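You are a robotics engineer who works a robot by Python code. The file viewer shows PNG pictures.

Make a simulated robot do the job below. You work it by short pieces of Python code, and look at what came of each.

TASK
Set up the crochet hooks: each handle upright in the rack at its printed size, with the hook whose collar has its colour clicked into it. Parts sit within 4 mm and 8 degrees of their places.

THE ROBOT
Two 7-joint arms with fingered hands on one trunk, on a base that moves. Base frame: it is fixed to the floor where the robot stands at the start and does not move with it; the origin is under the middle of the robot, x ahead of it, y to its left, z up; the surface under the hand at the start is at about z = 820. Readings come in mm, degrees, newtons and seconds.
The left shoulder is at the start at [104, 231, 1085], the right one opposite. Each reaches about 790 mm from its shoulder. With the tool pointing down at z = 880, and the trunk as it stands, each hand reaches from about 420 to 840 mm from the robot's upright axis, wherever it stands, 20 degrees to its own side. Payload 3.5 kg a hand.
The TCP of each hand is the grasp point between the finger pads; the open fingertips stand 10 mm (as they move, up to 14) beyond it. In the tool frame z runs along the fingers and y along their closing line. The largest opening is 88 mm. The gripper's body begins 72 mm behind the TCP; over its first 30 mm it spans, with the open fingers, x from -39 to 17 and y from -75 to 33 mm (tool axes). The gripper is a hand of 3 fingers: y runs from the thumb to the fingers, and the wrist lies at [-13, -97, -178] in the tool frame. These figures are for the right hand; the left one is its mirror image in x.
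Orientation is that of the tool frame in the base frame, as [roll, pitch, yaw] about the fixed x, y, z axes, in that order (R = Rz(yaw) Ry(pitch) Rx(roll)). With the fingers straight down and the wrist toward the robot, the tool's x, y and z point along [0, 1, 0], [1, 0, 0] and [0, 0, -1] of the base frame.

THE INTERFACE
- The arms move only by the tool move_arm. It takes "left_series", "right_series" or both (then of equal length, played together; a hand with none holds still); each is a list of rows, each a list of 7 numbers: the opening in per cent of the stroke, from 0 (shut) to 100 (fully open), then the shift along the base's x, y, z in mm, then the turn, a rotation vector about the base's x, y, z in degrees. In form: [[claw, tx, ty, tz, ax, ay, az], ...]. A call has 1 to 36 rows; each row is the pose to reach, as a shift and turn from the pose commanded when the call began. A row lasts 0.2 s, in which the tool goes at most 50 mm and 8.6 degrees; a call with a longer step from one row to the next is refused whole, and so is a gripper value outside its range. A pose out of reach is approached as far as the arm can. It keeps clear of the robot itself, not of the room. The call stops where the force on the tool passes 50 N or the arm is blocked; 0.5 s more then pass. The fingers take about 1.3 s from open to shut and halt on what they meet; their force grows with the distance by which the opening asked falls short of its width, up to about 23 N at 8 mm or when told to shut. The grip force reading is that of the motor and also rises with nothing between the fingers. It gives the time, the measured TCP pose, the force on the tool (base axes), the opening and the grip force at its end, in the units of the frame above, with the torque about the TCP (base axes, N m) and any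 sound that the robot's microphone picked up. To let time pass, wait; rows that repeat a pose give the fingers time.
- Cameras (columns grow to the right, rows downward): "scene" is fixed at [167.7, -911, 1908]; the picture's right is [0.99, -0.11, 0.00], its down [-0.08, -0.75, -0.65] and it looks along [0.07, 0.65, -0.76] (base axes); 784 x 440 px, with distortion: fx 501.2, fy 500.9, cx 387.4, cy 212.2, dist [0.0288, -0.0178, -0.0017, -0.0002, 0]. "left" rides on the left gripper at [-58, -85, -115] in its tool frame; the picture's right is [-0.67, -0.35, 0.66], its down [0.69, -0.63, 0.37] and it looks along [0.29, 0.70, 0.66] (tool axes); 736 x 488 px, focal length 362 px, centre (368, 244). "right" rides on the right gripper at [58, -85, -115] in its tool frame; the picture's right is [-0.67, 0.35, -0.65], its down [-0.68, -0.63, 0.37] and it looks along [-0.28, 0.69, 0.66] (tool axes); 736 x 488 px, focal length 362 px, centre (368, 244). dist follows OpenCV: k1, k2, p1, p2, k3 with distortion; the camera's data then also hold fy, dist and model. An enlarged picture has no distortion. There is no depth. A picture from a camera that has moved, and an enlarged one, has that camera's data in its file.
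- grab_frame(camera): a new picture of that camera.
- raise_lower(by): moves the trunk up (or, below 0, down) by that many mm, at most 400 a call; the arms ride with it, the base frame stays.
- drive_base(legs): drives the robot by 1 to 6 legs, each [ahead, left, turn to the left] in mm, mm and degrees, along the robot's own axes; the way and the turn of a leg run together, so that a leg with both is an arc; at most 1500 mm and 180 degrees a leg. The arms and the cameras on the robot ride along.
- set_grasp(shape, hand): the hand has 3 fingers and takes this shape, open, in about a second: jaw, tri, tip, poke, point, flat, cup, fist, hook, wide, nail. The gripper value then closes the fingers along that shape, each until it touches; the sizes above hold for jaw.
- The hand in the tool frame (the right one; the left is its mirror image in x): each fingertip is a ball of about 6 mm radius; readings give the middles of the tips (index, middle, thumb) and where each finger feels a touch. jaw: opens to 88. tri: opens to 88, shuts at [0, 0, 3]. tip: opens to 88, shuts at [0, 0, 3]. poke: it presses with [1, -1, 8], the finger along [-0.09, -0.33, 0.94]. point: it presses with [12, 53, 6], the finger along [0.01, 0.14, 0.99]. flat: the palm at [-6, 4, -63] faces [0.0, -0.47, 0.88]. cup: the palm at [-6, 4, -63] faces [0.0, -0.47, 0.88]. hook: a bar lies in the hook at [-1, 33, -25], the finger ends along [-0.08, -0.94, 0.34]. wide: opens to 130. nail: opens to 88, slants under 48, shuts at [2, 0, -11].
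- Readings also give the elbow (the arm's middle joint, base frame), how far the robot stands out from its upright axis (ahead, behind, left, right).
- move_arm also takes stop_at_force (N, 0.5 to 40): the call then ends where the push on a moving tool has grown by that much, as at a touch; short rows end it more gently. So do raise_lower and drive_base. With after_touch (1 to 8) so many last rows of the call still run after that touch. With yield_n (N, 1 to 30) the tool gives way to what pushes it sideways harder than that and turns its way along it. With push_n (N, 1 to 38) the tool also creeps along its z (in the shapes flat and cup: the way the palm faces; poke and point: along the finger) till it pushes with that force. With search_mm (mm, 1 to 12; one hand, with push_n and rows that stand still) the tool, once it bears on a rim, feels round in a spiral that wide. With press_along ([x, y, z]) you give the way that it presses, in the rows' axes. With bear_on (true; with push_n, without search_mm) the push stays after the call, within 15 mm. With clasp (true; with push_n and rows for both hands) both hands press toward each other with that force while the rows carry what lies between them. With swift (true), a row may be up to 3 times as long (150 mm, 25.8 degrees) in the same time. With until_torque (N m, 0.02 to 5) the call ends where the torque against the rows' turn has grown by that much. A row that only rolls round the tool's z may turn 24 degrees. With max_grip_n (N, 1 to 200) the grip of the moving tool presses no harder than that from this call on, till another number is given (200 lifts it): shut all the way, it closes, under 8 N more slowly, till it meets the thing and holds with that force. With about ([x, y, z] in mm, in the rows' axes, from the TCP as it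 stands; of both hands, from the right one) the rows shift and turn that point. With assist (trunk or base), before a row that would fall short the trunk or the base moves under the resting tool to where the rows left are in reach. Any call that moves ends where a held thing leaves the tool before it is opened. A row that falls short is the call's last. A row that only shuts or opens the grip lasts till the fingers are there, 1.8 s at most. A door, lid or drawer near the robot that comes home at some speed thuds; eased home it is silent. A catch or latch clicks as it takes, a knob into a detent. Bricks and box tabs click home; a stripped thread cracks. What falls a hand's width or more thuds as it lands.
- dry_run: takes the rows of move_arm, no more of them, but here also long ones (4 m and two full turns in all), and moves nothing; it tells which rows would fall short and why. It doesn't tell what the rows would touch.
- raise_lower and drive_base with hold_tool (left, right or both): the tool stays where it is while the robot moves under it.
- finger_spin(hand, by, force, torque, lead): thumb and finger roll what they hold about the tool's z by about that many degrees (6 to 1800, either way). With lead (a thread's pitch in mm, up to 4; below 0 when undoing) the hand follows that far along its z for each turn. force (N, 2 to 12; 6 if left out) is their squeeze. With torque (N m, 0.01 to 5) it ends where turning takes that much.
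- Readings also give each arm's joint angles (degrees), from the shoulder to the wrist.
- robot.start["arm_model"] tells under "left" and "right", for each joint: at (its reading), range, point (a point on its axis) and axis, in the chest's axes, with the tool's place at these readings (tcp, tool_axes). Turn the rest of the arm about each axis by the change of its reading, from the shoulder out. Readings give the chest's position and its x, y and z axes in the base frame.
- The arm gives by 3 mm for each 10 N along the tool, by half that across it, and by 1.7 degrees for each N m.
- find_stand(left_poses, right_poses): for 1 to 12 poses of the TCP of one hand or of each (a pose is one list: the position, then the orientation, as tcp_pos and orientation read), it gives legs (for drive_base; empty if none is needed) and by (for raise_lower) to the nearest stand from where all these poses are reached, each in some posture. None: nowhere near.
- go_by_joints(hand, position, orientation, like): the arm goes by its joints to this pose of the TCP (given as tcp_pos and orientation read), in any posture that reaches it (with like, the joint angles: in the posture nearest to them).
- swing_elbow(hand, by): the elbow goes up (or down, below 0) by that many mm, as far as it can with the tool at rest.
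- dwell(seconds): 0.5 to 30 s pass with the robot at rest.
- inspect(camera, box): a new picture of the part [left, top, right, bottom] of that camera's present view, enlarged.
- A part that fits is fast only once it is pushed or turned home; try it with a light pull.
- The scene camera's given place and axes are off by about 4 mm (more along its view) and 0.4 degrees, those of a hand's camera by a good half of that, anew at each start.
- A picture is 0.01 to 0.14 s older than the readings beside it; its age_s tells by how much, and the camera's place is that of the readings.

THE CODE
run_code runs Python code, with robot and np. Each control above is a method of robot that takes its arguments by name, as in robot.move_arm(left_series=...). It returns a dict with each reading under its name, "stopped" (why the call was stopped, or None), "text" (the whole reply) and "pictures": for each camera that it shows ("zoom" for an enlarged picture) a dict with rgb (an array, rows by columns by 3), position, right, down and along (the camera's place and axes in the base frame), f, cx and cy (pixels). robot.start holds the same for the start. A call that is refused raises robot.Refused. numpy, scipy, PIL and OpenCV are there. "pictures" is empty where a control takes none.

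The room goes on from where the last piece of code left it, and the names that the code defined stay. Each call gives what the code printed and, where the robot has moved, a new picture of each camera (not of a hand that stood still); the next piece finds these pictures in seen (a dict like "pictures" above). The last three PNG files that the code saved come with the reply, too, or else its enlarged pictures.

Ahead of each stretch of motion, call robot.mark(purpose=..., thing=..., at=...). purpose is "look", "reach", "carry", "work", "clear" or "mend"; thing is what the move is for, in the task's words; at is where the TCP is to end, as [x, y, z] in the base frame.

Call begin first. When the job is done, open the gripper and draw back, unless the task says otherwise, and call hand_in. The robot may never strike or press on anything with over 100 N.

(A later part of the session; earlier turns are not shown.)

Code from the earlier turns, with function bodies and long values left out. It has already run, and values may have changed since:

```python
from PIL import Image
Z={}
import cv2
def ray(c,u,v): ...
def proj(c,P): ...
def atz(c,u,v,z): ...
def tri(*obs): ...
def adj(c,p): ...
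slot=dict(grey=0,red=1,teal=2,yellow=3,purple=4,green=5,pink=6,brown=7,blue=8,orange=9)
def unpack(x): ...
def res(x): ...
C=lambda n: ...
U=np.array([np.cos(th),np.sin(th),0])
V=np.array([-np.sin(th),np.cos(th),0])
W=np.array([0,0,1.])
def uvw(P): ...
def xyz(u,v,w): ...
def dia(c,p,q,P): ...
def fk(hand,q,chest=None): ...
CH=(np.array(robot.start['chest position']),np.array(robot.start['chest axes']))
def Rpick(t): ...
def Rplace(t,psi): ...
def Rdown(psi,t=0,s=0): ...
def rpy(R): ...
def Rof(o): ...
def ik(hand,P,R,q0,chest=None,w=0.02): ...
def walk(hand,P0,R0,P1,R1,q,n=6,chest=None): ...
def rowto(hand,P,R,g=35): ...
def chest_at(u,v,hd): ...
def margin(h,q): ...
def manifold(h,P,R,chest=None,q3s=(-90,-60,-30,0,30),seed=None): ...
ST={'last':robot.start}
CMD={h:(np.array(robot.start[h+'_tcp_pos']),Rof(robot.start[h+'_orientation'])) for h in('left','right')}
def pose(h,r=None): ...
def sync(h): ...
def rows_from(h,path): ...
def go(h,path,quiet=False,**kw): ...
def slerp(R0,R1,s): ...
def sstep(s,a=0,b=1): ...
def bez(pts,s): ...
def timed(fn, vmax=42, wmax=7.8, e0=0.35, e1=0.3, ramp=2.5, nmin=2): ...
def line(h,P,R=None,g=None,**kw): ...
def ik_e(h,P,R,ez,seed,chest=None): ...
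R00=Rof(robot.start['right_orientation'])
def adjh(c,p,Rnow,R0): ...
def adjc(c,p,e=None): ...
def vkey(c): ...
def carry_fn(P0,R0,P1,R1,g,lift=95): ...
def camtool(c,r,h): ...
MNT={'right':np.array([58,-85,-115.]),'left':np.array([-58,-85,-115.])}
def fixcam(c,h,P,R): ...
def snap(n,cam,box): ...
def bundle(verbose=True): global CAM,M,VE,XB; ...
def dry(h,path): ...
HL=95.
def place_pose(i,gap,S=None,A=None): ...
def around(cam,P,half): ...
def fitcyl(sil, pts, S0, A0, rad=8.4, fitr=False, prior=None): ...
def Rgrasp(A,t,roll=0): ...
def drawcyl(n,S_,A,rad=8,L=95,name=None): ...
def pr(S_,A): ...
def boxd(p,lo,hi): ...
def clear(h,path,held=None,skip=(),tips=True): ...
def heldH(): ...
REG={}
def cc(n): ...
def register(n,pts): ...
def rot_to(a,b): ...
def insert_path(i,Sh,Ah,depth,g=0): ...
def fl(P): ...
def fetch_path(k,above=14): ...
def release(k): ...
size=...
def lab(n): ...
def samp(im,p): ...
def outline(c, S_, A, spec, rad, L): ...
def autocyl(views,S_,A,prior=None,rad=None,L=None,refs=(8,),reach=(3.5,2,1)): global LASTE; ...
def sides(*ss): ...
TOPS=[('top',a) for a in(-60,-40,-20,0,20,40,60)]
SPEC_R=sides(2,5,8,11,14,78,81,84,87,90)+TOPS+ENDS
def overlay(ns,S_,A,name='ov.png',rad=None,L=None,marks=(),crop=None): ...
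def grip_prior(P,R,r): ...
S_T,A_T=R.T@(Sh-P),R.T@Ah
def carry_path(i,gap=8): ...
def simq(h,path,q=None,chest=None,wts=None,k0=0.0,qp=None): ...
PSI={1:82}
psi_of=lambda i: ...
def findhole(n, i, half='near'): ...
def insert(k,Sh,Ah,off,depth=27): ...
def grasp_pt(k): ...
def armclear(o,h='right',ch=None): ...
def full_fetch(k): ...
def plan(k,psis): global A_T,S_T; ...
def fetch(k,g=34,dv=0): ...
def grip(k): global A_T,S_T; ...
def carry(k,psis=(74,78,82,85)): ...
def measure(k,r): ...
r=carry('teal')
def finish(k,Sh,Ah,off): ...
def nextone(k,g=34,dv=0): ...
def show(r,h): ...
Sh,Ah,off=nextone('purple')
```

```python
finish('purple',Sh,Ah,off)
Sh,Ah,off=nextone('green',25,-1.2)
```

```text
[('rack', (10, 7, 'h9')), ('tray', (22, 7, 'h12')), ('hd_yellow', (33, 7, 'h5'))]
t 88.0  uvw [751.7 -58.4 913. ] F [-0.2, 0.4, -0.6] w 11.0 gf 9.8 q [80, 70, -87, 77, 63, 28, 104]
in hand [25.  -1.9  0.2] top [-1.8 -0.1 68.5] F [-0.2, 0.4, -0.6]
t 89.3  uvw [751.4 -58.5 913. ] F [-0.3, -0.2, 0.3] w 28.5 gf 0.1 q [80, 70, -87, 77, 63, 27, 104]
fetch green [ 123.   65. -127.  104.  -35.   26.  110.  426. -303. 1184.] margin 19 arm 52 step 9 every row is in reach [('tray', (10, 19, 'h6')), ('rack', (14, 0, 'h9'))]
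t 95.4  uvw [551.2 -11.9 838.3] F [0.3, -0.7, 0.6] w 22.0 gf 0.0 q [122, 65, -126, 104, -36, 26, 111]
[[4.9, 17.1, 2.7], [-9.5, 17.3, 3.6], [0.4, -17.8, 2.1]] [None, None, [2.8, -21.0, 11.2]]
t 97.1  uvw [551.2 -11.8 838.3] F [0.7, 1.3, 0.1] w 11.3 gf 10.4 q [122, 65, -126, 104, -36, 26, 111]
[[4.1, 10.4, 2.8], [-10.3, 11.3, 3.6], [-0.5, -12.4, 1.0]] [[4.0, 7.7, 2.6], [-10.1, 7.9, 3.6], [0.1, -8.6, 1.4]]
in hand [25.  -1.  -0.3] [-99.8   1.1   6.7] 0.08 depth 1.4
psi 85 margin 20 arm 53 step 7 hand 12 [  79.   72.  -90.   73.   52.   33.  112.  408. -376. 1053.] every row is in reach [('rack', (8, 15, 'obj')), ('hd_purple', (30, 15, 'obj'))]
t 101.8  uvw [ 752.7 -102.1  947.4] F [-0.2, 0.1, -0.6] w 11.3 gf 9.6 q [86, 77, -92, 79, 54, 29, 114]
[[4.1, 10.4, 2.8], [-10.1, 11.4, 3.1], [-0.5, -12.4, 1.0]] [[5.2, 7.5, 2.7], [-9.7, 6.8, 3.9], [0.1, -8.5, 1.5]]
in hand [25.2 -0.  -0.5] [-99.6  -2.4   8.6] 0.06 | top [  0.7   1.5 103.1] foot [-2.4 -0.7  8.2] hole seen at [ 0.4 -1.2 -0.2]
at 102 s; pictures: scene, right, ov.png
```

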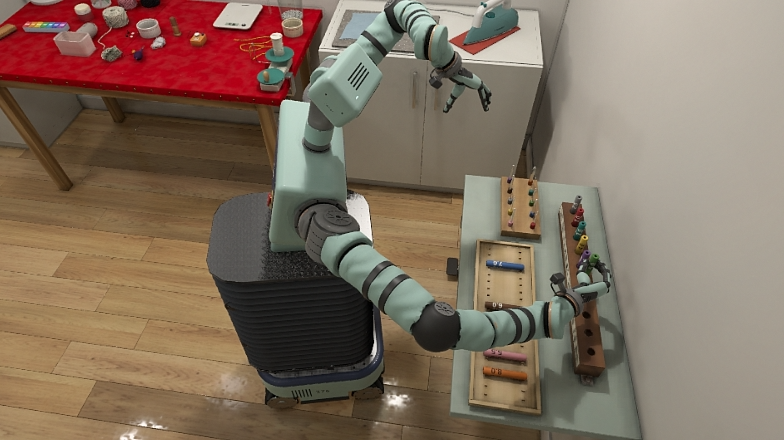

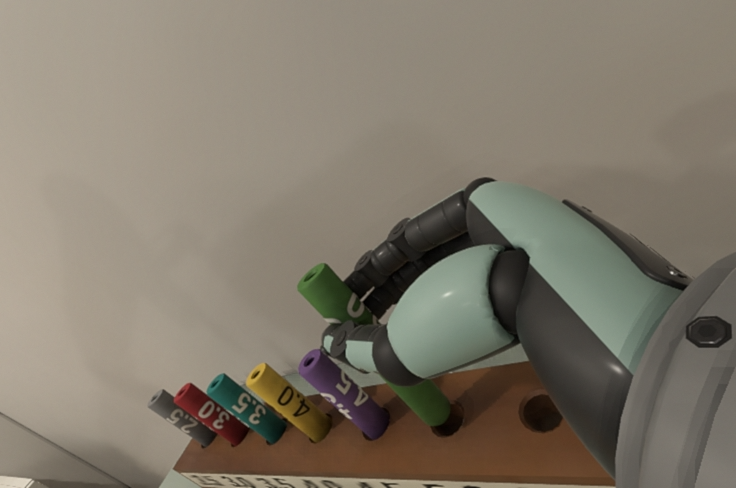

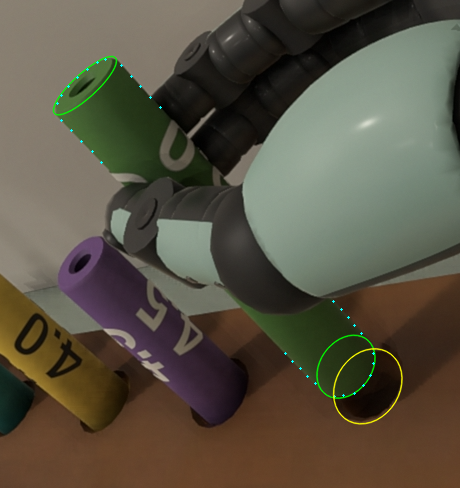

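```python
finish('green',Sh,Ah,off)
Sh,Ah,off=nextone('pink')
```

```text
[('rack', (9, 7, 'h9')), ('tray', (19, 7, 'h12')), ('hd_purple', (31, 4, 'h5'))]
t 103.8  uvw [ 751.7 -104.9  912.9] F [0.0, -0.4, 0.7] w 11.3 gf 9.7 q [79, 74, -89, 75, 55, 34, 107]
in hand [25.3  0.  -0.3] top [-1.1 -1.  68.7] F [0.0, -0.4, 0.7]
t 105.2  uvw [ 751.7 -104.9  913. ] F [0.4, 0.3, -0.1] w 28.6 gf 0.1 q [79, 74, -89, 75, 55, 34, 107]
fetch pink [ 100.  104. -111.   94.  -48.   66.   67.  301. -460. 1140.] margin 36 arm 50 step 9 every row is in reach [('tray', (10, 19, 'h6')), ('rack', (13, 0, 'h9'))]
t 110.0  uvw [ 548.1 -305.8  838.2] F [-0.2, -0.6, 1.7] w 28.7 gf 0.1 q [95, 104, -107, 94, -48, 65, 67]
[[3.7, 20.9, 2.8], [-8.4, 21.0, 3.8], [-0.8, -21.6, 3.4]] [None, None, [2.7, -23.8, 9.5]]
t 111.6  uvw [ 547.9 -305.7  838.2] F [-0.3, 0.6, 1.2] w 9.7 gf 10.1 q [95, 104, -107, 94, -48, 65, 67]
[[4.9, 10.1, 2.7], [-10.4, 10.4, 3.8], [-1.2, -12.9, 2.8]] [[5.1, 6.3, 2.8], [-9.6, 5.3, 2.9], [-0.1, -9.7, 5.0]]
in hand [24.3 -1.6  0.8] [-99.9   0.6   4.9] 0.12 depth 2.0
psi 82 margin 41 arm 52 step 9 hand 12 [  79.   76.  -92.   72.   53.   38.  111.  396. -392. 1059.] every row is in reach [('rack', (8, 16, 'obj')), ('hd_green', (30, 16, 'obj'))]
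t 116.1  uvw [ 754.6 -149.3  949.1] F [0.7, -0.2, -0.2] w 9.0 gf 9.5 q [84, 80, -94, 77, 55, 34, 112]
[[4.9, 10.1, 2.7], [-10.4, 10.4, 3.8], [-1.2, -12.9, 2.8]] [[5.4, 6.5, 3.5], [-9.8, 7.0, 4.0], [-0.8, -8.4, 3.4]]
in hand [24.8 -1.5 -0.5] [-99.7   0.2   7.7] 0.1 | top [  0.5   0.3 103.9] foot [ 0.  -1.4  9. ] hole seen at [ 0.4  0.  -1. ]
at 116 s; pictures: scene, right, ov.png
```

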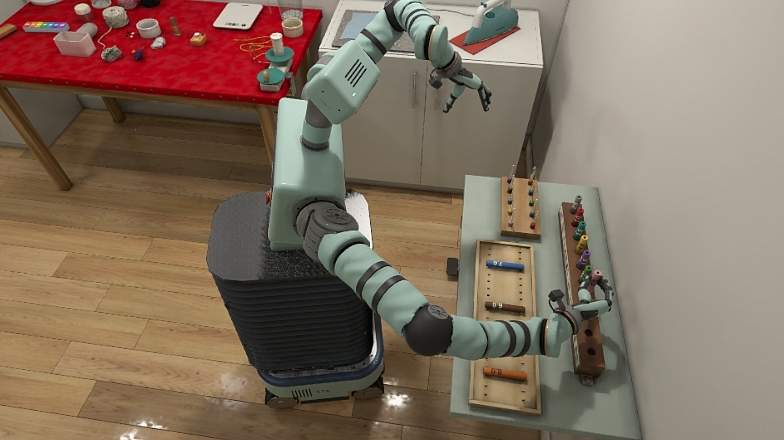

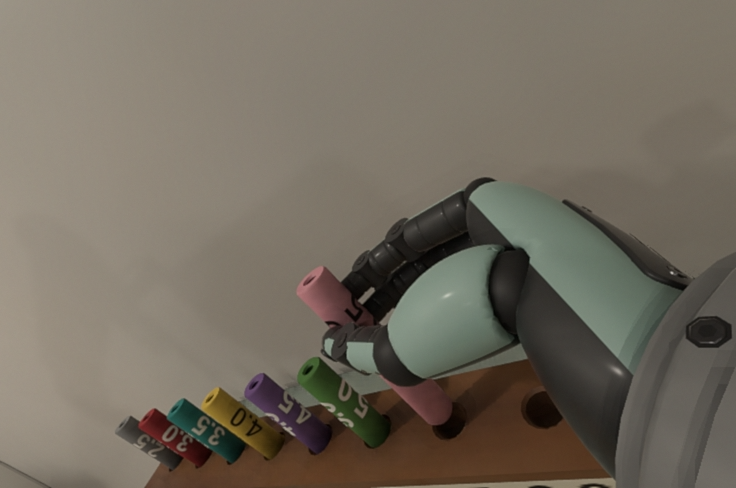

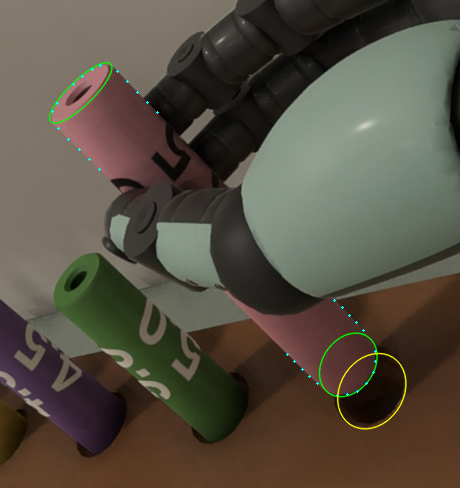

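```python
finish('pink',Sh,Ah,off)
Sh,Ah,off=nextone('brown')
```

```text
[('rack', (9, 7, 'h9')), ('tray', (19, 7, 'h12')), ('hd_green', (30, 4, 'h5'))]
t 118.0  uvw [ 754.  -151.1  912.9] F [-0.7, 0.1, 0.5] w 7.6 gf 9.8 q [78, 76, -93, 73, 56, 38, 109]
in hand [24.1 -1.7  0.5] top [ 0.1 -0.7 67.5] F [-0.7, 0.1, 0.5]
t 119.6  uvw [ 753.9 -151.3  913.1] F [-0.3, 0.1, -0.3] w 29.3 gf 0.0 q [78, 76, -93, 74, 56, 38, 108]
fetch brown [ 106.   92. -114.  105.  -50.   47.   91.  349. -428. 1150.] margin 33 arm 52 step 8 every row is in reach [('tray', (10, 19, 'h6')), ('rack', (14, 0, 'h9'))]
t 124.3  uvw [ 549.4 -181.6  838.7] F [0.2, -0.3, 0.3] w 29.9 gf 0.1 q [110, 94, -116, 106, -49, 47, 91]
[[5.7, 21.1, 3.3], [-9.3, 21.3, 2.6], [0.5, -22.4, 3.1]] [None, None, [3.1, -24.5, 11.1]]
t 126.0  uvw [ 549.6 -181.4  838.7] F [0.3, -0.1, 0.7] w 11.5 gf 9.9 q [110, 94, -116, 106, -49, 47, 91]
[[5.0, 10.0, 3.2], [-8.8, 12.3, 2.7], [0.0, -12.0, 1.4]] [[4.9, 8.2, 2.8], [-8.7, 7.7, 3.1], [-0.2, -7.5, 3.3]]
in hand [25.  -1.1 -1.6] [-99.7   1.9   7.3] 0.08 depth 0.2
psi 85 margin 31 arm 57 step 7 hand 13 [  84.   78. -105.   66.   44.   50.  119.  397. -392. 1072.] every row is in reach [('rack', (8, 15, 'obj')), ('hd_pink', (30, 15, 'obj'))]
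t 130.3  uvw [ 754.  -193.2  948.9] F [-0.5, 0.2, -0.3] w 11.5 gf 9.8 q [89, 82, -105, 70, 43, 45, 122]
[[5.0, 10.0, 3.2], [-8.8, 12.3, 2.7], [0.0, -12.0, 1.4]] [[5.6, 8.1, 3.9], [-10.2, 8.0, 2.7], [0.0, -7.8, 2.8]]
in hand [24.5 -0.6 -1. ] [-99.6   2.4   8.9] 0.04 | top [  1.    2.2 103.2] foot [ 1.1 -0.7  8.2] hole seen at [ 0.4 -0.2 -0.8]
at 130 s; pictures: scene, right, ov.png
```

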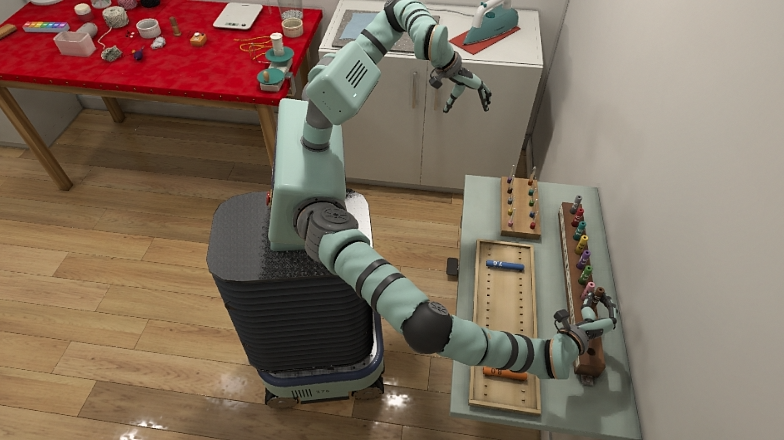

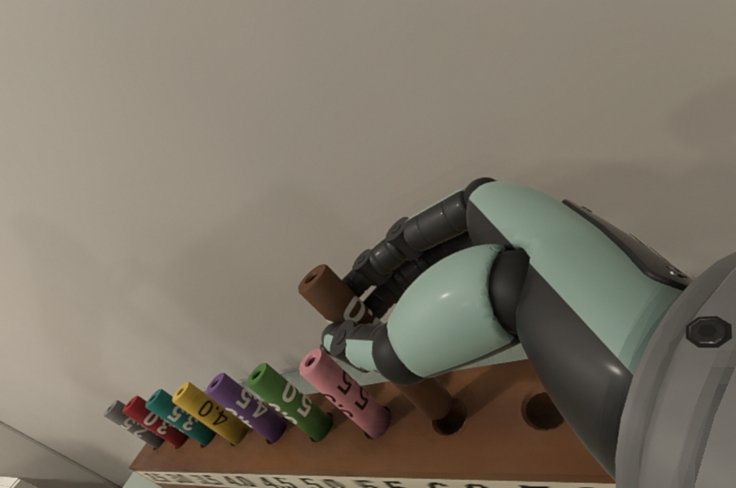

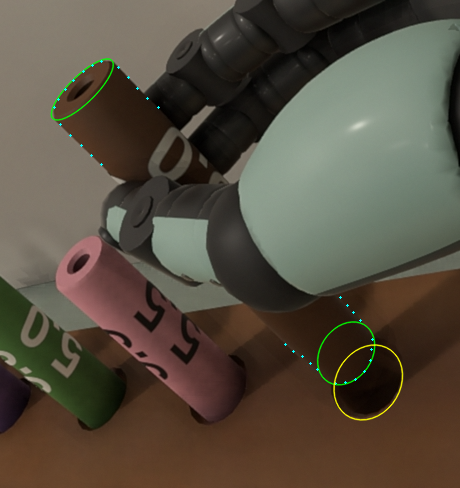

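```python
carry.__defaults__=((62,68,74,80),)
finish('brown',Sh,Ah,off)
Sh,Ah,off=nextone('blue')
```

```text
[('rack', (10, 7, 'h9')), ('tray', (23, 7, 'h12')), ('hd_pink', (31, 4, 'h5'))]
t 132.2  uvw [ 752.5 -196.6  911.7] F [0.2, -0.4, 0.0] w 11.4 gf 9.9 q [83, 78, -103, 66, 45, 50, 118]
in hand [24.4 -0.6 -0.5] top [-0.2 -1.  66.6] F [0.2, -0.4, 0.0]
t 133.6  uvw [ 752.2 -195.   912. ] F [0.0, -0.4, 0.2] w 27.8 gf 0.0 q [83, 78, -103, 67, 45, 50, 117]
fetch blue [ 117.   74. -122.  106.  -45.   32.  110.  409. -347. 1169.] margin 25 arm 56 step 7 every row is in reach [('tray', (10, 19, 'h6')), ('rack', (14, 0, 'h9'))]
t 138.3  uvw [550.1 -55.9 838.6] F [1.4, -0.3, -0.4] w 27.7 gf 0.1 q [114, 74, -119, 106, -47, 32, 112]
[[4.5, 20.9, 2.9], [-10.0, 21.3, 2.4], [-0.3, -20.9, 3.7]] None
t 140.1  uvw [550.2 -55.8 838.8] F [-0.2, -0.5, -0.5] w 10.3 gf 10.0 q [114, 74, -119, 106, -47, 32, 112]
[[5.1, 11.8, 3.0], [-8.8, 12.4, 2.8], [0.1, -10.6, 3.3]] [[6.1, 8.0, 3.1], [-9.7, 8.6, 3.0], [0.1, -6.6, 3.1]]
in hand [23.8  0.6  1.2] [-99.8   0.9   5.7] 0.12 depth 2.6
psi 80 margin 28 arm 55 step 6 hand 15 [  77.   80.  -99.   64.   45.   50.  117.  380. -409. 1070.] every row is in reach [('rack', (8, 16, 'obj')), ('hd_brown', (29, 13, 'obj'))]
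t 144.6  uvw [ 751.9 -242.1  949.4] F [0.4, 0.1, -0.5] w 10.2 gf 10.1 q [80, 84, -97, 68, 42, 46, 121]
[[6.1, 11.0, 2.9], [-8.8, 12.4, 2.8], [0.6, -12.1, 3.0]] [[5.8, 8.5, 3.5], [-9.1, 8.1, 3.5], [0.0, -7.7, 3.3]]
in hand [24.5 -0.8  0.4] [-99.7   3.4   7.4] 0.07 | top [ -1.1   0.6 104. ] foot [ 0.7 -2.4  9.1] hole seen at [ 0.5 -1.  -1.2]
at 145 s; pictures: scene, right, ov.png
```

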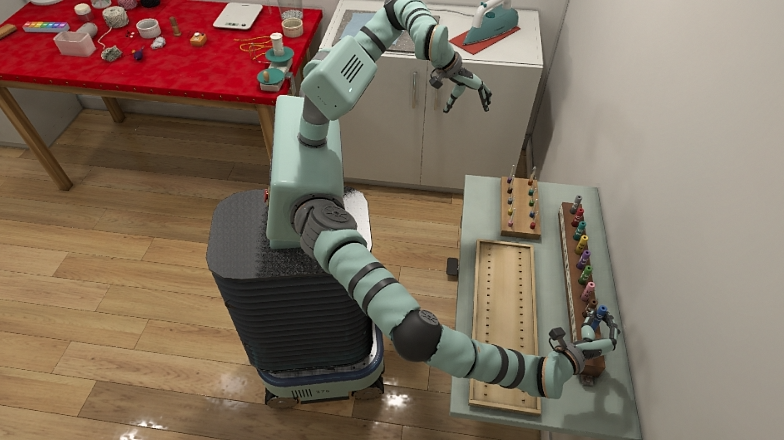

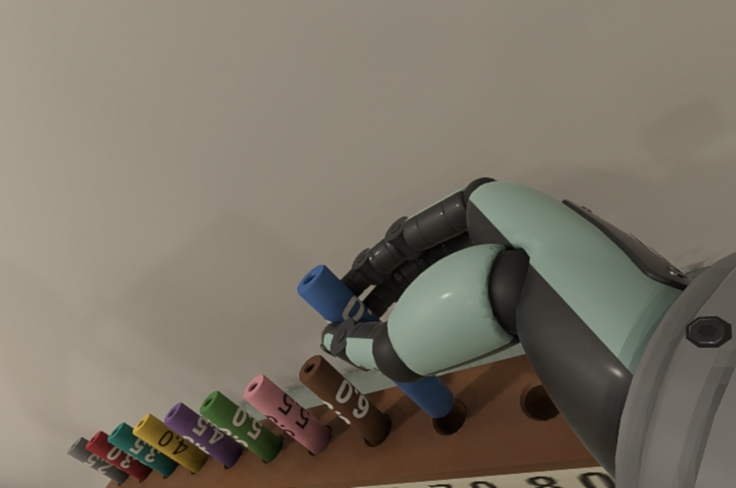

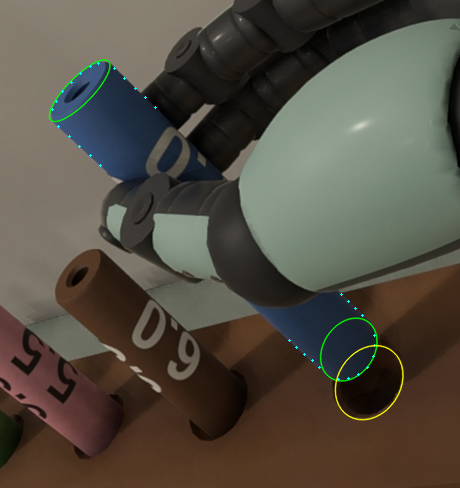

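```python
carry.__defaults__=((62,68,74),)
finish('blue',Sh,Ah,off)
Sh,Ah,off=nextone('orange')
```

```text
[('rack', (12, 7, 'h9')), ('tray', (22, 7, 'h12')), ('hd_brown', (31, 7, 'h5'))]
t 146.6  uvw [ 752.7 -243.2  912.2] F [1.0, -0.4, -0.1] w 10.2 gf 9.9 q [75, 79, -96, 64, 44, 50, 119]
in hand [24.7 -0.7  0.3] top [ 0.5 -1.3 67.4] F [1.0, -0.4, -0.1]
t 147.9  uvw [ 752.6 -243.1  912.1] F [0.3, -0.2, -0.2] w 27.4 gf 0.0 q [75, 79, -96, 64, 44, 50, 119]
fetch orange [  93.  102. -110.   85.  -45.   70.   56.  301. -461. 1149.] margin 34 arm 55 step 7 every row is in reach [('tray', (10, 20, 'h6')), ('rack', (20, 0, 'h9'))]
t 153.0  uvw [ 546.9 -350.2  838.2] F [-0.7, 0.5, 0.9] w 27.9 gf 0.0 q [90, 102, -108, 86, -45, 70, 56]
[[5.7, 21.9, 4.0], [-9.5, 21.1, 3.1], [-1.5, -22.5, 3.2]] [None, None, [1.5, -24.6, 9.5]]
t 154.7  uvw [ 548.1 -349.2  838.7] F [-0.3, 1.0, 1.4] w 9.8 gf 9.7 q [90, 102, -108, 86, -45, 70, 57]
[[3.1, 11.0, 2.8], [-9.8, 12.1, 2.7], [-1.3, -12.1, 2.9]] [[4.2, 8.0, 3.0], [-10.0, 8.7, 2.9], [0.0, -8.6, 3.4]]
in hand [24.8 -0.6  0.4] [-99.8   1.1   6.7] 0.11 depth 2.1
psi 74 margin 40 arm 58 step 7 hand 27 [  75.   81. -101.   62.   50.   51.  115.  370. -418. 1077.] every row is in reach [('rack', (8, 16, 'obj')), ('hd_blue', (30, 16, 'obj'))]
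t 159.2  uvw [ 752.7 -287.6  949.5] F [-0.2, 0.6, -1.0] w 9.2 gf 9.6 q [80, 86, -102, 67, 49, 47, 118]
[[5.5, 10.9, 3.3], [-9.8, 12.1, 2.7], [-1.3, -12.1, 2.9]] [[4.0, 7.4, 3.1], [-10.8, 8.3, 3.3], [-1.2, -9.0, 3.3]]
in hand [24.  -0.8 -0.3] [-99.4   2.9  10.2] 0.07 | top [  0.    0.7 103. ] foot [ 1.  -1.   8.1] hole seen at [ 0.4  0.  -1. ]
at 159 s; pictures: scene, right, ov.png
```

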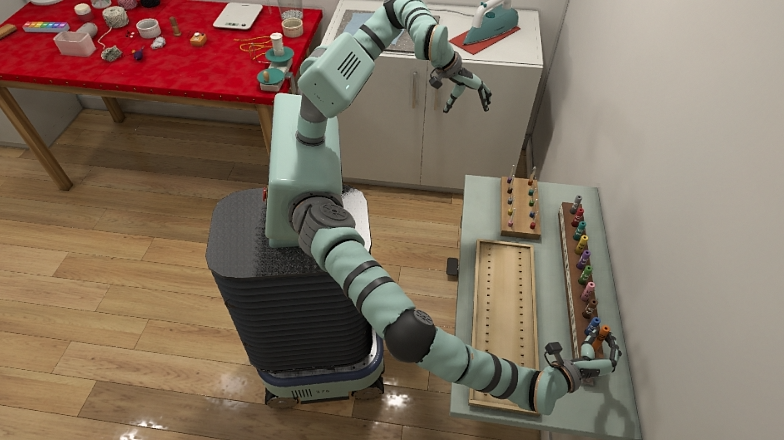

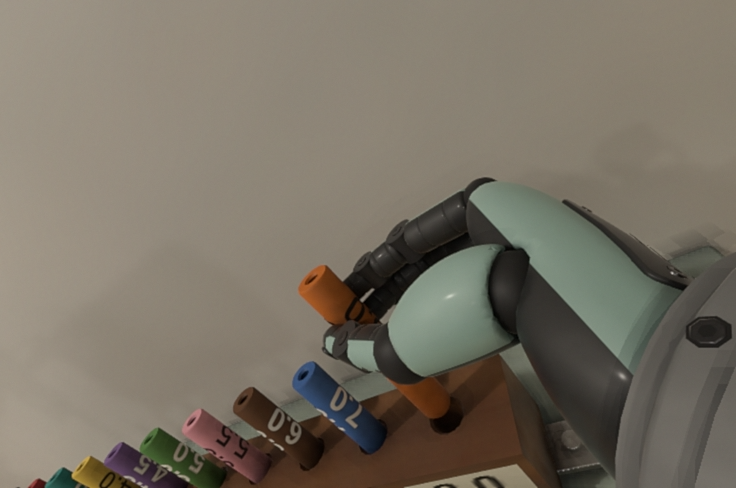

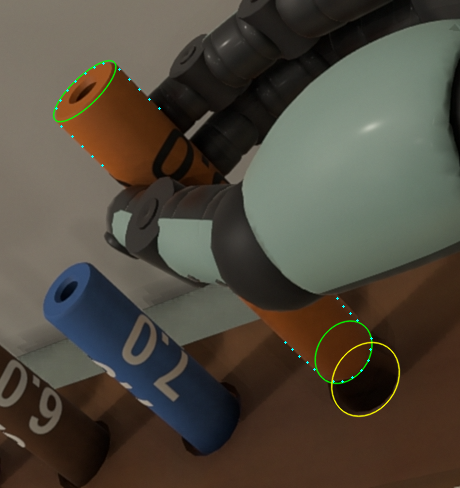

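```python
finish('orange',Sh,Ah,off)
Pl,Rl=pose('left')
snap('s9','scene',around('scene',Pl+45*W,66))
im=np.ascontiguousarray(Z['s9']['rgb']).copy()
for z in(0,-50,-60,-70):
    p=proj(cc('s9'),Pl+Rl@[2,0,z])[0];cv2.circle(im,(int(p[0]),int(p[1])),2,(255,0,0),-1)
Image.fromarray(im).save('s9.png')
for k,p in dict(purple=(554,52),brown=(551,87),grey=(547,126),yellow=(543,170),pink=(537,220),orange=(557,210),teal=(555,252),green=(552,297),blue=(548,349),red=(544,412)).items():
    o,d=ray(cc('r11'),*p);t,*_=np.linalg.lstsq(np.stack([d,-W],1),M[('col',k)]-o,rcond=None);print(k,round(M[('col',k)][2]+t[1],1),end='; ')
```

```text
[('rack', (27, 7, 'h1')), ('hd_blue', (29, 4, 'h5')), ('tray', (36, 7, 'h11'))]
t 161.1  uvw [ 753.5 -288.9  912.1] F [-0.1, -0.5, 0.0] w 8.6 gf 10.0 q [74, 81, -101, 62, 50, 51, 115]
in hand [24.9 -0.9 -0.1] top [ 1.  -0.6 67.4] F [-0.1, -0.5, 0.0]
t 162.5  uvw [ 753.7 -288.8  912. ] F [-0.2, -0.9, -0.1] w 28.1 gf 0.0 q [74, 81, -101, 62, 50, 51, 115]
purple 912.9; brown 913.0; grey 912.8; yellow 912.9; pink 912.6; orange 912.7; teal 912.9; green 912.9; blue 912.8; red 912.8;
at 163 s; pictures: scene, right, s9.png
```

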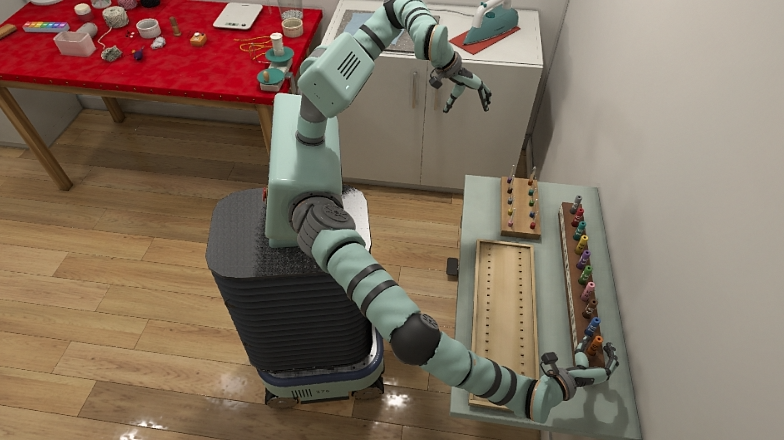

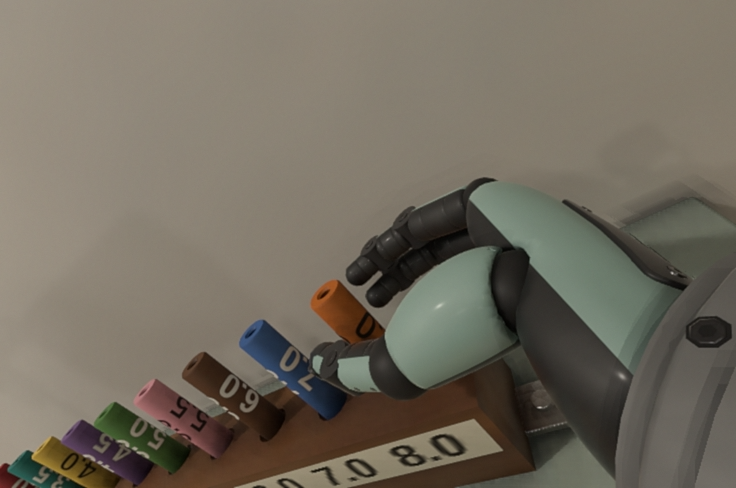

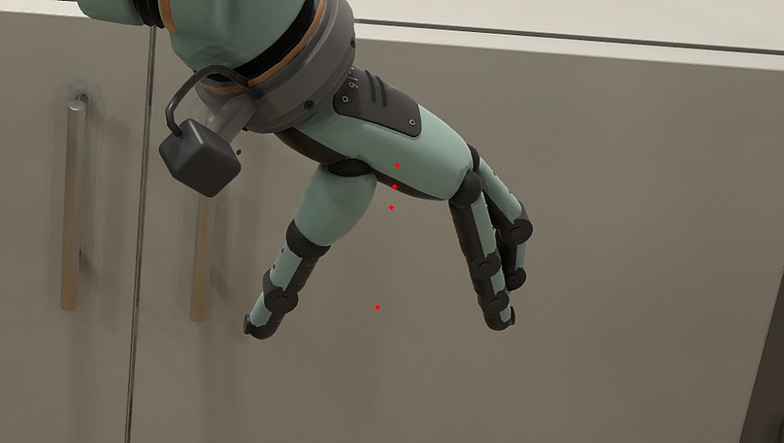

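```python
r=ST['last'];print(r['chest position'],r['robot x, y, heading'],r['left_joint angles'],r['trunk travel left (down, up)'])
HOOKORDER=sorted(slot,key=lambda k:-slot[k])
def lpsi(i): return -2.5*i
def ipath(A,B,n=5): return [(A[0]+(B[0]-A[0])*s,slerp(A[1],B[1],s),0) for s in np.linspace(0,1,n+1)[1:]]
for u_,v_,hd in[(130,-170,-14.4),(130,-220,-14.4),(150,-200,-14.4),(150,-150,-14.4),(150,-100,-25),(150,-250,-5)]:
    ch=chest_at(u_,v_,hd);q=np.array(robot.start['left_joint angles']);p,T,_=fk('left',q,ch);cur=(p,T);o=[];err=0
    for k in('orange','pink','purple','grey'):
        i=slot[k]
        for tgt in[(M[('col',k)]+75*W,Rdown(0)),(M[('col',k)]-4*W,Rdown(0)),(M[('col',k)]+100*W,Rdown(0)),(M[('hole',i)]+110*W,Rdown(lpsi(i))),(M[('hole',i)]+70*W,Rdown(lpsi(i)))]:
            oo=simq('left',ipath(cur,tgt,3),q,ch);q=oo[-1][:7];cur=tgt;o+=list(oo);err=max(err,np.linalg.norm(fk('left',q,ch)[0]-tgt[0]))
    o=np.array(o);print((u_,v_,hd),'err',round(err),'min',np.round(o.min(0)),'max',np.round(o.max(0)))
```

```text
[40.3, -1.7, 1083.9] [2.8, 1.3, 0.1] [125.6, 60.8, -66.1, 114.3, 129.1, -118.5, 121.7] [-164.0, 291.0]
(130, -170, -14.4) err 0 min [  47.   18.  -65.   62.   71. -110.   45.  220.    9. 1050.] max [ 108.  123.  -35.  139.  120.  -37.  105.  533.  356. 1198.]
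(130, -220, -14.4) err 0 min [  43.   27.  -66.   73.   70. -108.   28.  211.   11. 1050.] max [ 106.  125.  -30.  137.  120.  -29.  102.  537.  304. 1205.]
(150, -200, -14.4) err 0 min [  38.   25.  -68.   75.   68. -109.   32.  216.   21. 1038.] max [ 107.  129.  -21.  142.  120.  -28.  104.  557.  324. 1222.]
(150, -150, -14.4) err 0 min [  44.   16.  -65.   64.   70. -110.   51.  227.   18. 1045.] max [ 109.  126.  -32.  144.  120.  -38.  110.  551.  377. 1208.]
(150, -100, -25) err 0 min [ -23.   24.  -84.   70.   55. -115.   56.  239.   33. 1030.] max [ 112.  143.   25.  152.  124.  -37.  125.  593.  392. 1265.]
(150, -250, -5) err 0 min [  51.   19.  -63.   70.   74. -108.   30.  204.   -0. 1057.] max [ 107.  110.  -41.  132.  118.  -41.   99.  518.  297. 1165.]
at 163 s; pictures: none, as the robot has not moved
```

```python
P0,R0=CMD['right'];back=-R0[:,2].copy();back[2]=0;back/=np.linalg.norm(back)
Pk,Rk=xyz(650,-400,960),Rplace(22,100)
path=timed(lambda s:(bez([P0,P0+55*back+12*W,Pk],s),slerp(R0,Rk,sstep(s,.2,1)),34))
o=simq('right',path);print(np.round(o[-1]),clear('right',path,tips=False)[:3],dry('right',path))
ch=chest_at(115,-255,0.1);p,T,_=fk('right',o[-1][:7]);q=o[-1][:7]
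for s in np.linspace(0,1,6)[1:]:
    oo=simq('right',[(Pk,Rk,0)],q,(CH[0]+(ch[0]-CH[0])*s,CH[1]));q=oo[-1][:7]
print('after drive',np.round(oo[-1]))
c=dict(robot.start['pictures']['right']);Q=Rk@R00.T
for k in('right','down','along'): c[k]=Q@c[k]
c['position']=Pk+Rk@MNT['right'];print(uvw(c['position']),np.round(proj(c,[M[('hole',i)]+60*W for i in(0,3,6,9)])))
```

```text
[  78.   85. -114.   35.    2.  102.  114.  356. -430. 1097.] [('hd_orange', (23, 0, 'h6')), ('rack', (33, 0, 'h2')), ('tray', (39, 0, 'h11'))] every row is in reach
after drive [ 100.  110. -111.  121.   26.   24.  124.  378. -731. 1151.]
[ 581.  -498.4 1056.9] [[134. 226.]
 [175. 225.]
 [234. 224.]
 [326. 223.]]
at 163 s; pictures: scene
```

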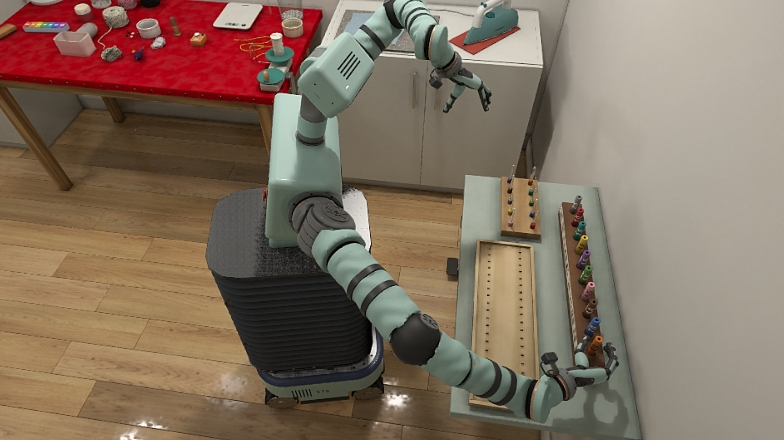

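```python
robot.mark(purpose='clear',thing='orange 8.0 handle',at=fl(Pk))
r=go('right',path)
robot.mark(purpose='reach',thing='orange hook',at=fl(M[('col','orange')]-4*W))
r=robot.drive_base(legs=[[45,-277,0]],hold_tool='right');ST['last']=r;print(r['text']);sync('left');sync('right');print(uvw(pose('right')[0]),uvw(pose('left')[0]))
```

```text
t 164.6  uvw [ 650.6 -399.4  960. ] F [1.5, 0.0, -0.5] w 28.0 gf 0.0 q [78, 87, -111, 37, 0, 100, 115]
t: 170.6
left_tcp_pos: [504.9, -202.9, 1136.8]
left_orientation: [-179.9, -0.2, 89.8]
left_force: [-1.0, -0.5, 0.0]
left_wrist_torque: [-0.01, 0.02, -0.01]
left_grip_width: 87.9
left_grasp_force: 0.0
left_shape: jaw
left_fingertips: [[-5.1, 48.8, 2.3], [8.9, 50.9, 3.1], [-0.1, -49.9, 1.1]]
left_joint angles: [125.5, 60.8, -66.1, 114.2, 129.1, -118.5, 121.6]
left_elbow: [367.7, 90.8, 1249.5]
right_tcp_pos: [529.0, -550.5, 961.2]
right_orientation: [-179.5, -68.0, 85.0]
right_force: [0.0, 0.4, -0.1]
right_wrist_torque: [0.0, 0.0, -0.01]
right_grip_width: 28.0
right_grasp_force: 0.1
right_shape: jaw
right_fingertips: [[5.9, 21.0, 2.8], [-10.3, 20.9, 5.0], [0.6, -22.4, 3.1]]
right_joint angles: [87.7, 107.8, -100.7, 119.9, 31.7, 24.3, 117.6]
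right_elbow: [187.6, -803.9, 1164.1]
trunk travel left (down, up): [-164.0, 291.0]
robot x, y, heading: [43.6, -278.8, -0.1]
stands out: [535.0, 240.0, 427.0, 598.0]
chest position: [84.5, -278.8, 1080.6]
chest axes: [[0.9746, -0.0026, -0.2241], [0.0032, 1.0, 0.0019], [0.224, -0.0026, 0.9746]]
[ 649.3 -401.6  961.2] [ 539.5  -71.  1136.8]
at 171 s; pictures: scene, right, left
```

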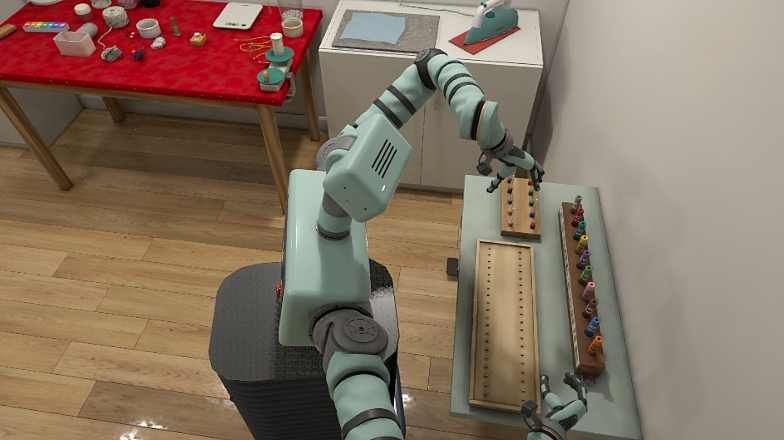

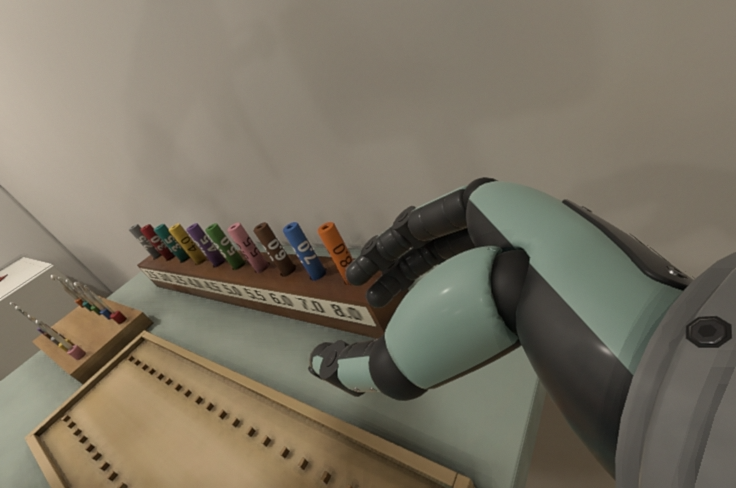

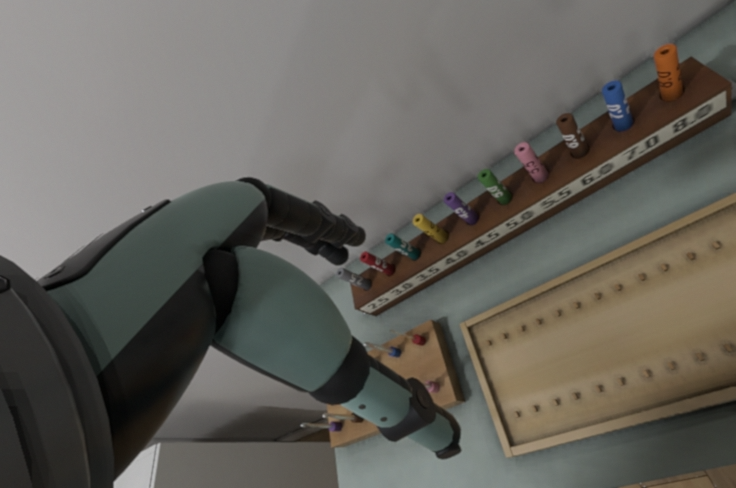

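```python
def marks(n,keys=(),pts=(),name=None):
    im=np.ascontiguousarray(Z[n]['rgb']).copy();c=cc(n)
    for P_ in [M[k] for k in keys]+list(pts):
        p=proj(c,P_)[0]
        if abs(p).max()<2000: cv2.drawMarker(im,(int(round(p[0]-.5)),int(round(p[1]-.5))),(0,255,0),cv2.MARKER_CROSS,7,1)
    Image.fromarray(im).save(name or n+'.png')
tops=[M[('hole',i)]+59.1*W for i in range(10)]
snap('l12','left',[320,200,490,312]);snap('l13','left',[540,25,736,155]);snap('r30','right',[110,190,360,356])
Pl,Rl=pose('left');ftl=np.array(r['left_fingertips'])
marks('l12',pts=tops+list(Pl+ftl@Rl.T));marks('l13',[('free',3),('free',4),('free',5)],tops);marks('r30',[('free',0),('free',6)],tops)
for n in('l12','l13','r30'): print(n,np.round(proj(cc(n),tops)).tolist())
print(proj(cc('l12'),Pl+ftl@Rl.T),proj(cc('l13'),[M[('free',j)] for j in(3,4,5)]),proj(cc('r30'),[M[('free',j)] for j in(0,6)]))
```

```text
l12 [[84.0, 319.0], [187.0, 248.0], [300.0, 171.0], [423.0, 87.0], [558.0, -5.0], [706.0, -107.0], [871.0, -219.0], [1054.0, -345.0], [1260.0, -485.0], [1492.0, -644.0]]
l13 [[-753.0, 932.0], [-663.0, 871.0], [-566.0, 804.0], [-459.0, 731.0], [-342.0, 651.0], [-213.0, 563.0], [-70.0, 466.0], [89.0, 357.0], [267.0, 235.0], [468.0, 97.0]]
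r30 [[68.0, 110.0], [104.0, 110.0], [144.0, 110.0], [189.0, 110.0], [240.0, 110.0], [298.0, 110.0], [364.0, 110.0], [440.0, 111.0], [530.0, 111.0], [636.0, 111.0]]
[[ 156.1  162.5]
 [  79.3  233.6]
 [ 530.6 1014.4]] [[565.6 119.1]
 [719.5 222.7]
 [716.6 335.5]] [[ 98.  360.1]
 [108.7 416. ]]
at 171 s; pictures: l12.png, l13.png, r30.png
```

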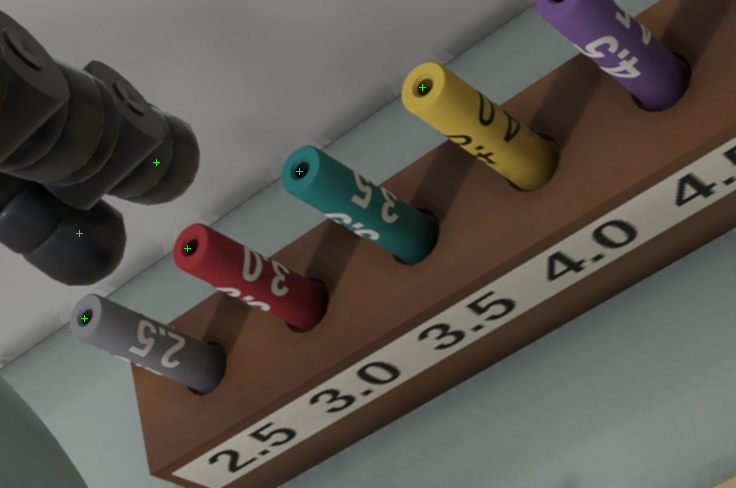

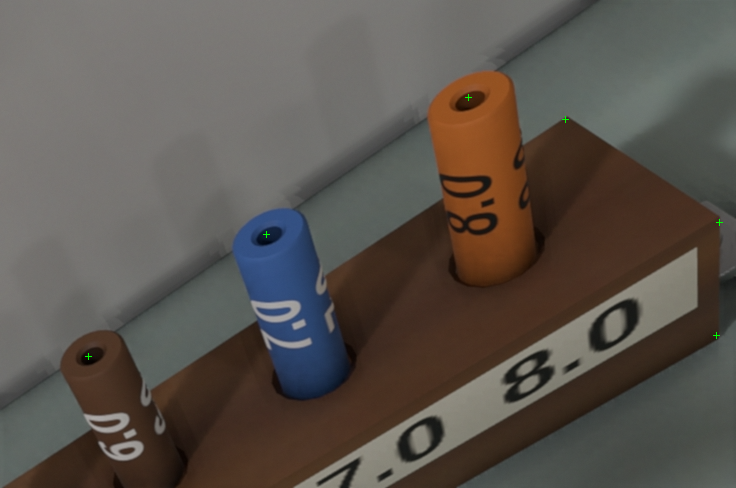

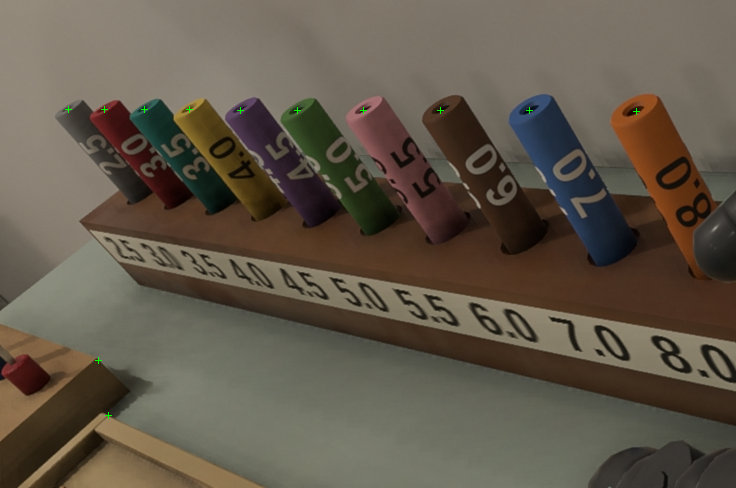

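```python
TRAY=set()
BLK=843.1;CT=np.array([2,-0.5,0.])   # collar axis in the left tool
ZH=BLK+12.0
def hook_pt(k,R,z=None):
    p=M[('col',k)]-R@CT;p[2]=ZH if z is None else z;return p
R0l=Rdown(0);GO=30
def hook_fetch_path(k,zend):
    P0,R0=CMD['left'];G=hook_pt(k,R0l,zend);Pa=hook_pt(k,R0l,930)
    d=Pa-P0;L1=np.linalg.norm(d[:2]);hz=max(P0[2],975)
    def f(s):
        if s<.8: t=s/.8;P=bez([P0,np.r_[P0[:2]+.3*d[:2],hz+10],np.r_[Pa[:2],min(hz,1000)],Pa],t)
        else: t=1;P=Pa+(G-Pa)*(s-.8)/.2
        return P,slerp(R0,R0l,sstep(t,0,.85)),GO
    return timed(f,vmax=40,e1=.25,ramp=3)
k='orange';path=hook_fetch_path(k,872);o=simq('left',path)
print(len(path),np.round(o[-1]),min(margin('left',q[:7]) for q in o),clear('left',path,skip=('hook_orange',)),dry('left',path))
for P,R,g in path[-7:]: print(uvw(P-path[-1][0]))
```

```text
15 [  64.   71.  -45.   82.   93.  -66.   29.  263.  272. 1042.] 30.906057826345872 [('hook_purple', (9, 14, 'h7')), ('block', (18, 14, 'h0')), ('hook_teal', (26, 12, 'h0')), ('hook_brown', (29, 14, 'h7')), ('hook_grey', (55, 14, 'h13'))] every row is in reach
[-21.5 -63.  147.3]
[-12.3 -36.1 121.7]
[ -4.3 -12.7  92.5]
[ 0.   0.  57.4]
[ 0.   0.  28.7]
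[0.  0.  9.6]
[0. 0. 0.]
at 171 s; pictures: scene
```

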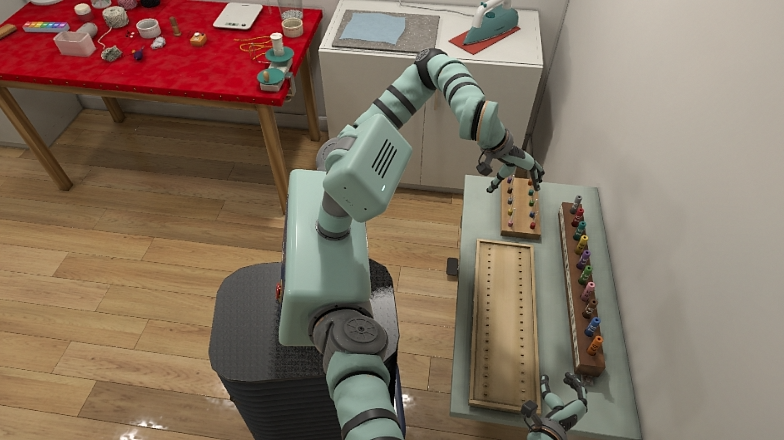

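```python
r=go('left',path);print(r['left_fingertips'],r.get('left_touch'))
def lsnap(n,box=(310,255,450,385)):
    Pm,R=pose('left');P=.5*(Pm+CMD['left'][0]);c=robot.inspect(camera='left',box=list(box))['pictures']['zoom'];Z[n]=fixcam(c,'left',P,R);REG.pop(n,None);return P,R
P,R=lsnap('l14',(300,250,480,400))
marks('l14',[('col',k)],list(P+np.array(r['left_fingertips'])@R.T)+[M[('col',k)]-16*W,M[('col',k)]+20*W]);print(proj(cc('l14'),M[('col',k)]))
```

```text
t 174.6  uvw [645.4 244.1 872.9] F [-0.4, -1.0, 0.4] w 25.3 gf 0.0 q [62, 70, -43, 82, 93, -66, 28]
[[-5.0, 19.7, 3.3], [8.4, 18.8, 2.9], [-0.1, -19.5, 3.0]] None
[[404.1 239.5]]
at 175 s; pictures: scene, left, l14.png
```

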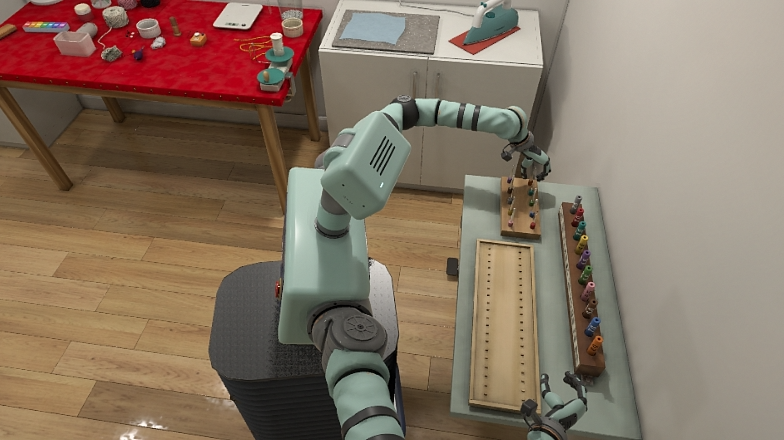

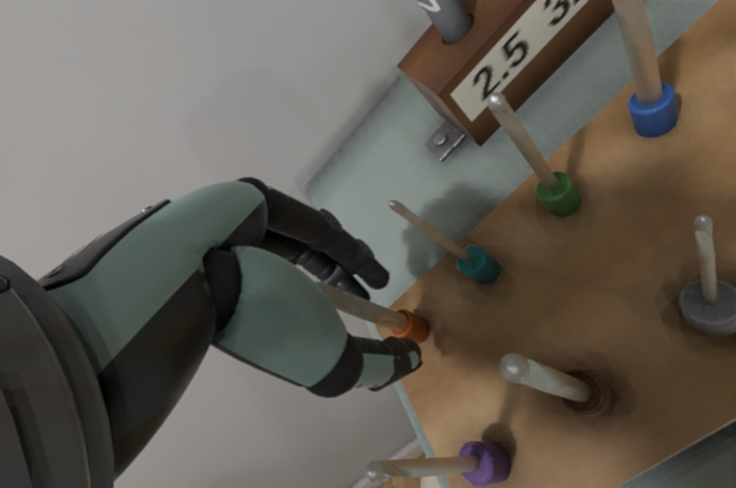

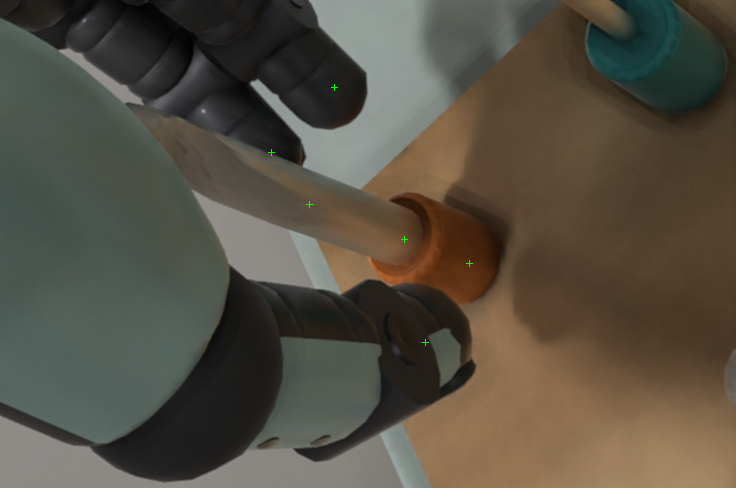

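```python
G=hook_pt(k,R0l)
r=go('left',[(np.r_[G[:2],z],R0l,GO) for z in(867,862,858,ZH)],stop_at_force=3)
if not r['stopped']:
    P,R=lsnap('l15',(320,255,450,370))
    r=go('left',[(G,R0l,0)]*4,max_grip_n=12);print(r['left_fingertips'],r.get('left_touch'),r['left_wrist_torque'])
P,R=lsnap('l16',(320,255,450,370))
marks('l15',[('col',k)],[M[('col',k)]-16*W,M[('col',k)]+20*W]);marks('l16',[('col',k)],[M[('col',k)]-16*W,M[('col',k)]+20*W])
```

```text
t 175.9  uvw [645.1 244.3 856.2] F [0.2, 0.3, 0.7] w 25.3 gf 0.1 q [61, 69, -43, 82, 92, -64, 28]
t 177.5  uvw [645.2 244.4 856.3] F [-0.7, -0.1, -0.2] w 4.8 gf 8.7 q [61, 69, -43, 82, 92, -64, 28]
[[-5.1, 8.8, 3.6], [9.5, 8.5, 2.0], [-0.9, -8.8, 1.7]] [[-4.0, 6.7, 2.5], [6.2, 6.1, 3.0], [0.4, -5.6, 3.8]] [-0.03, 0.03, -0.01]
at 178 s; pictures: scene, left, l15.png, l16.png
```

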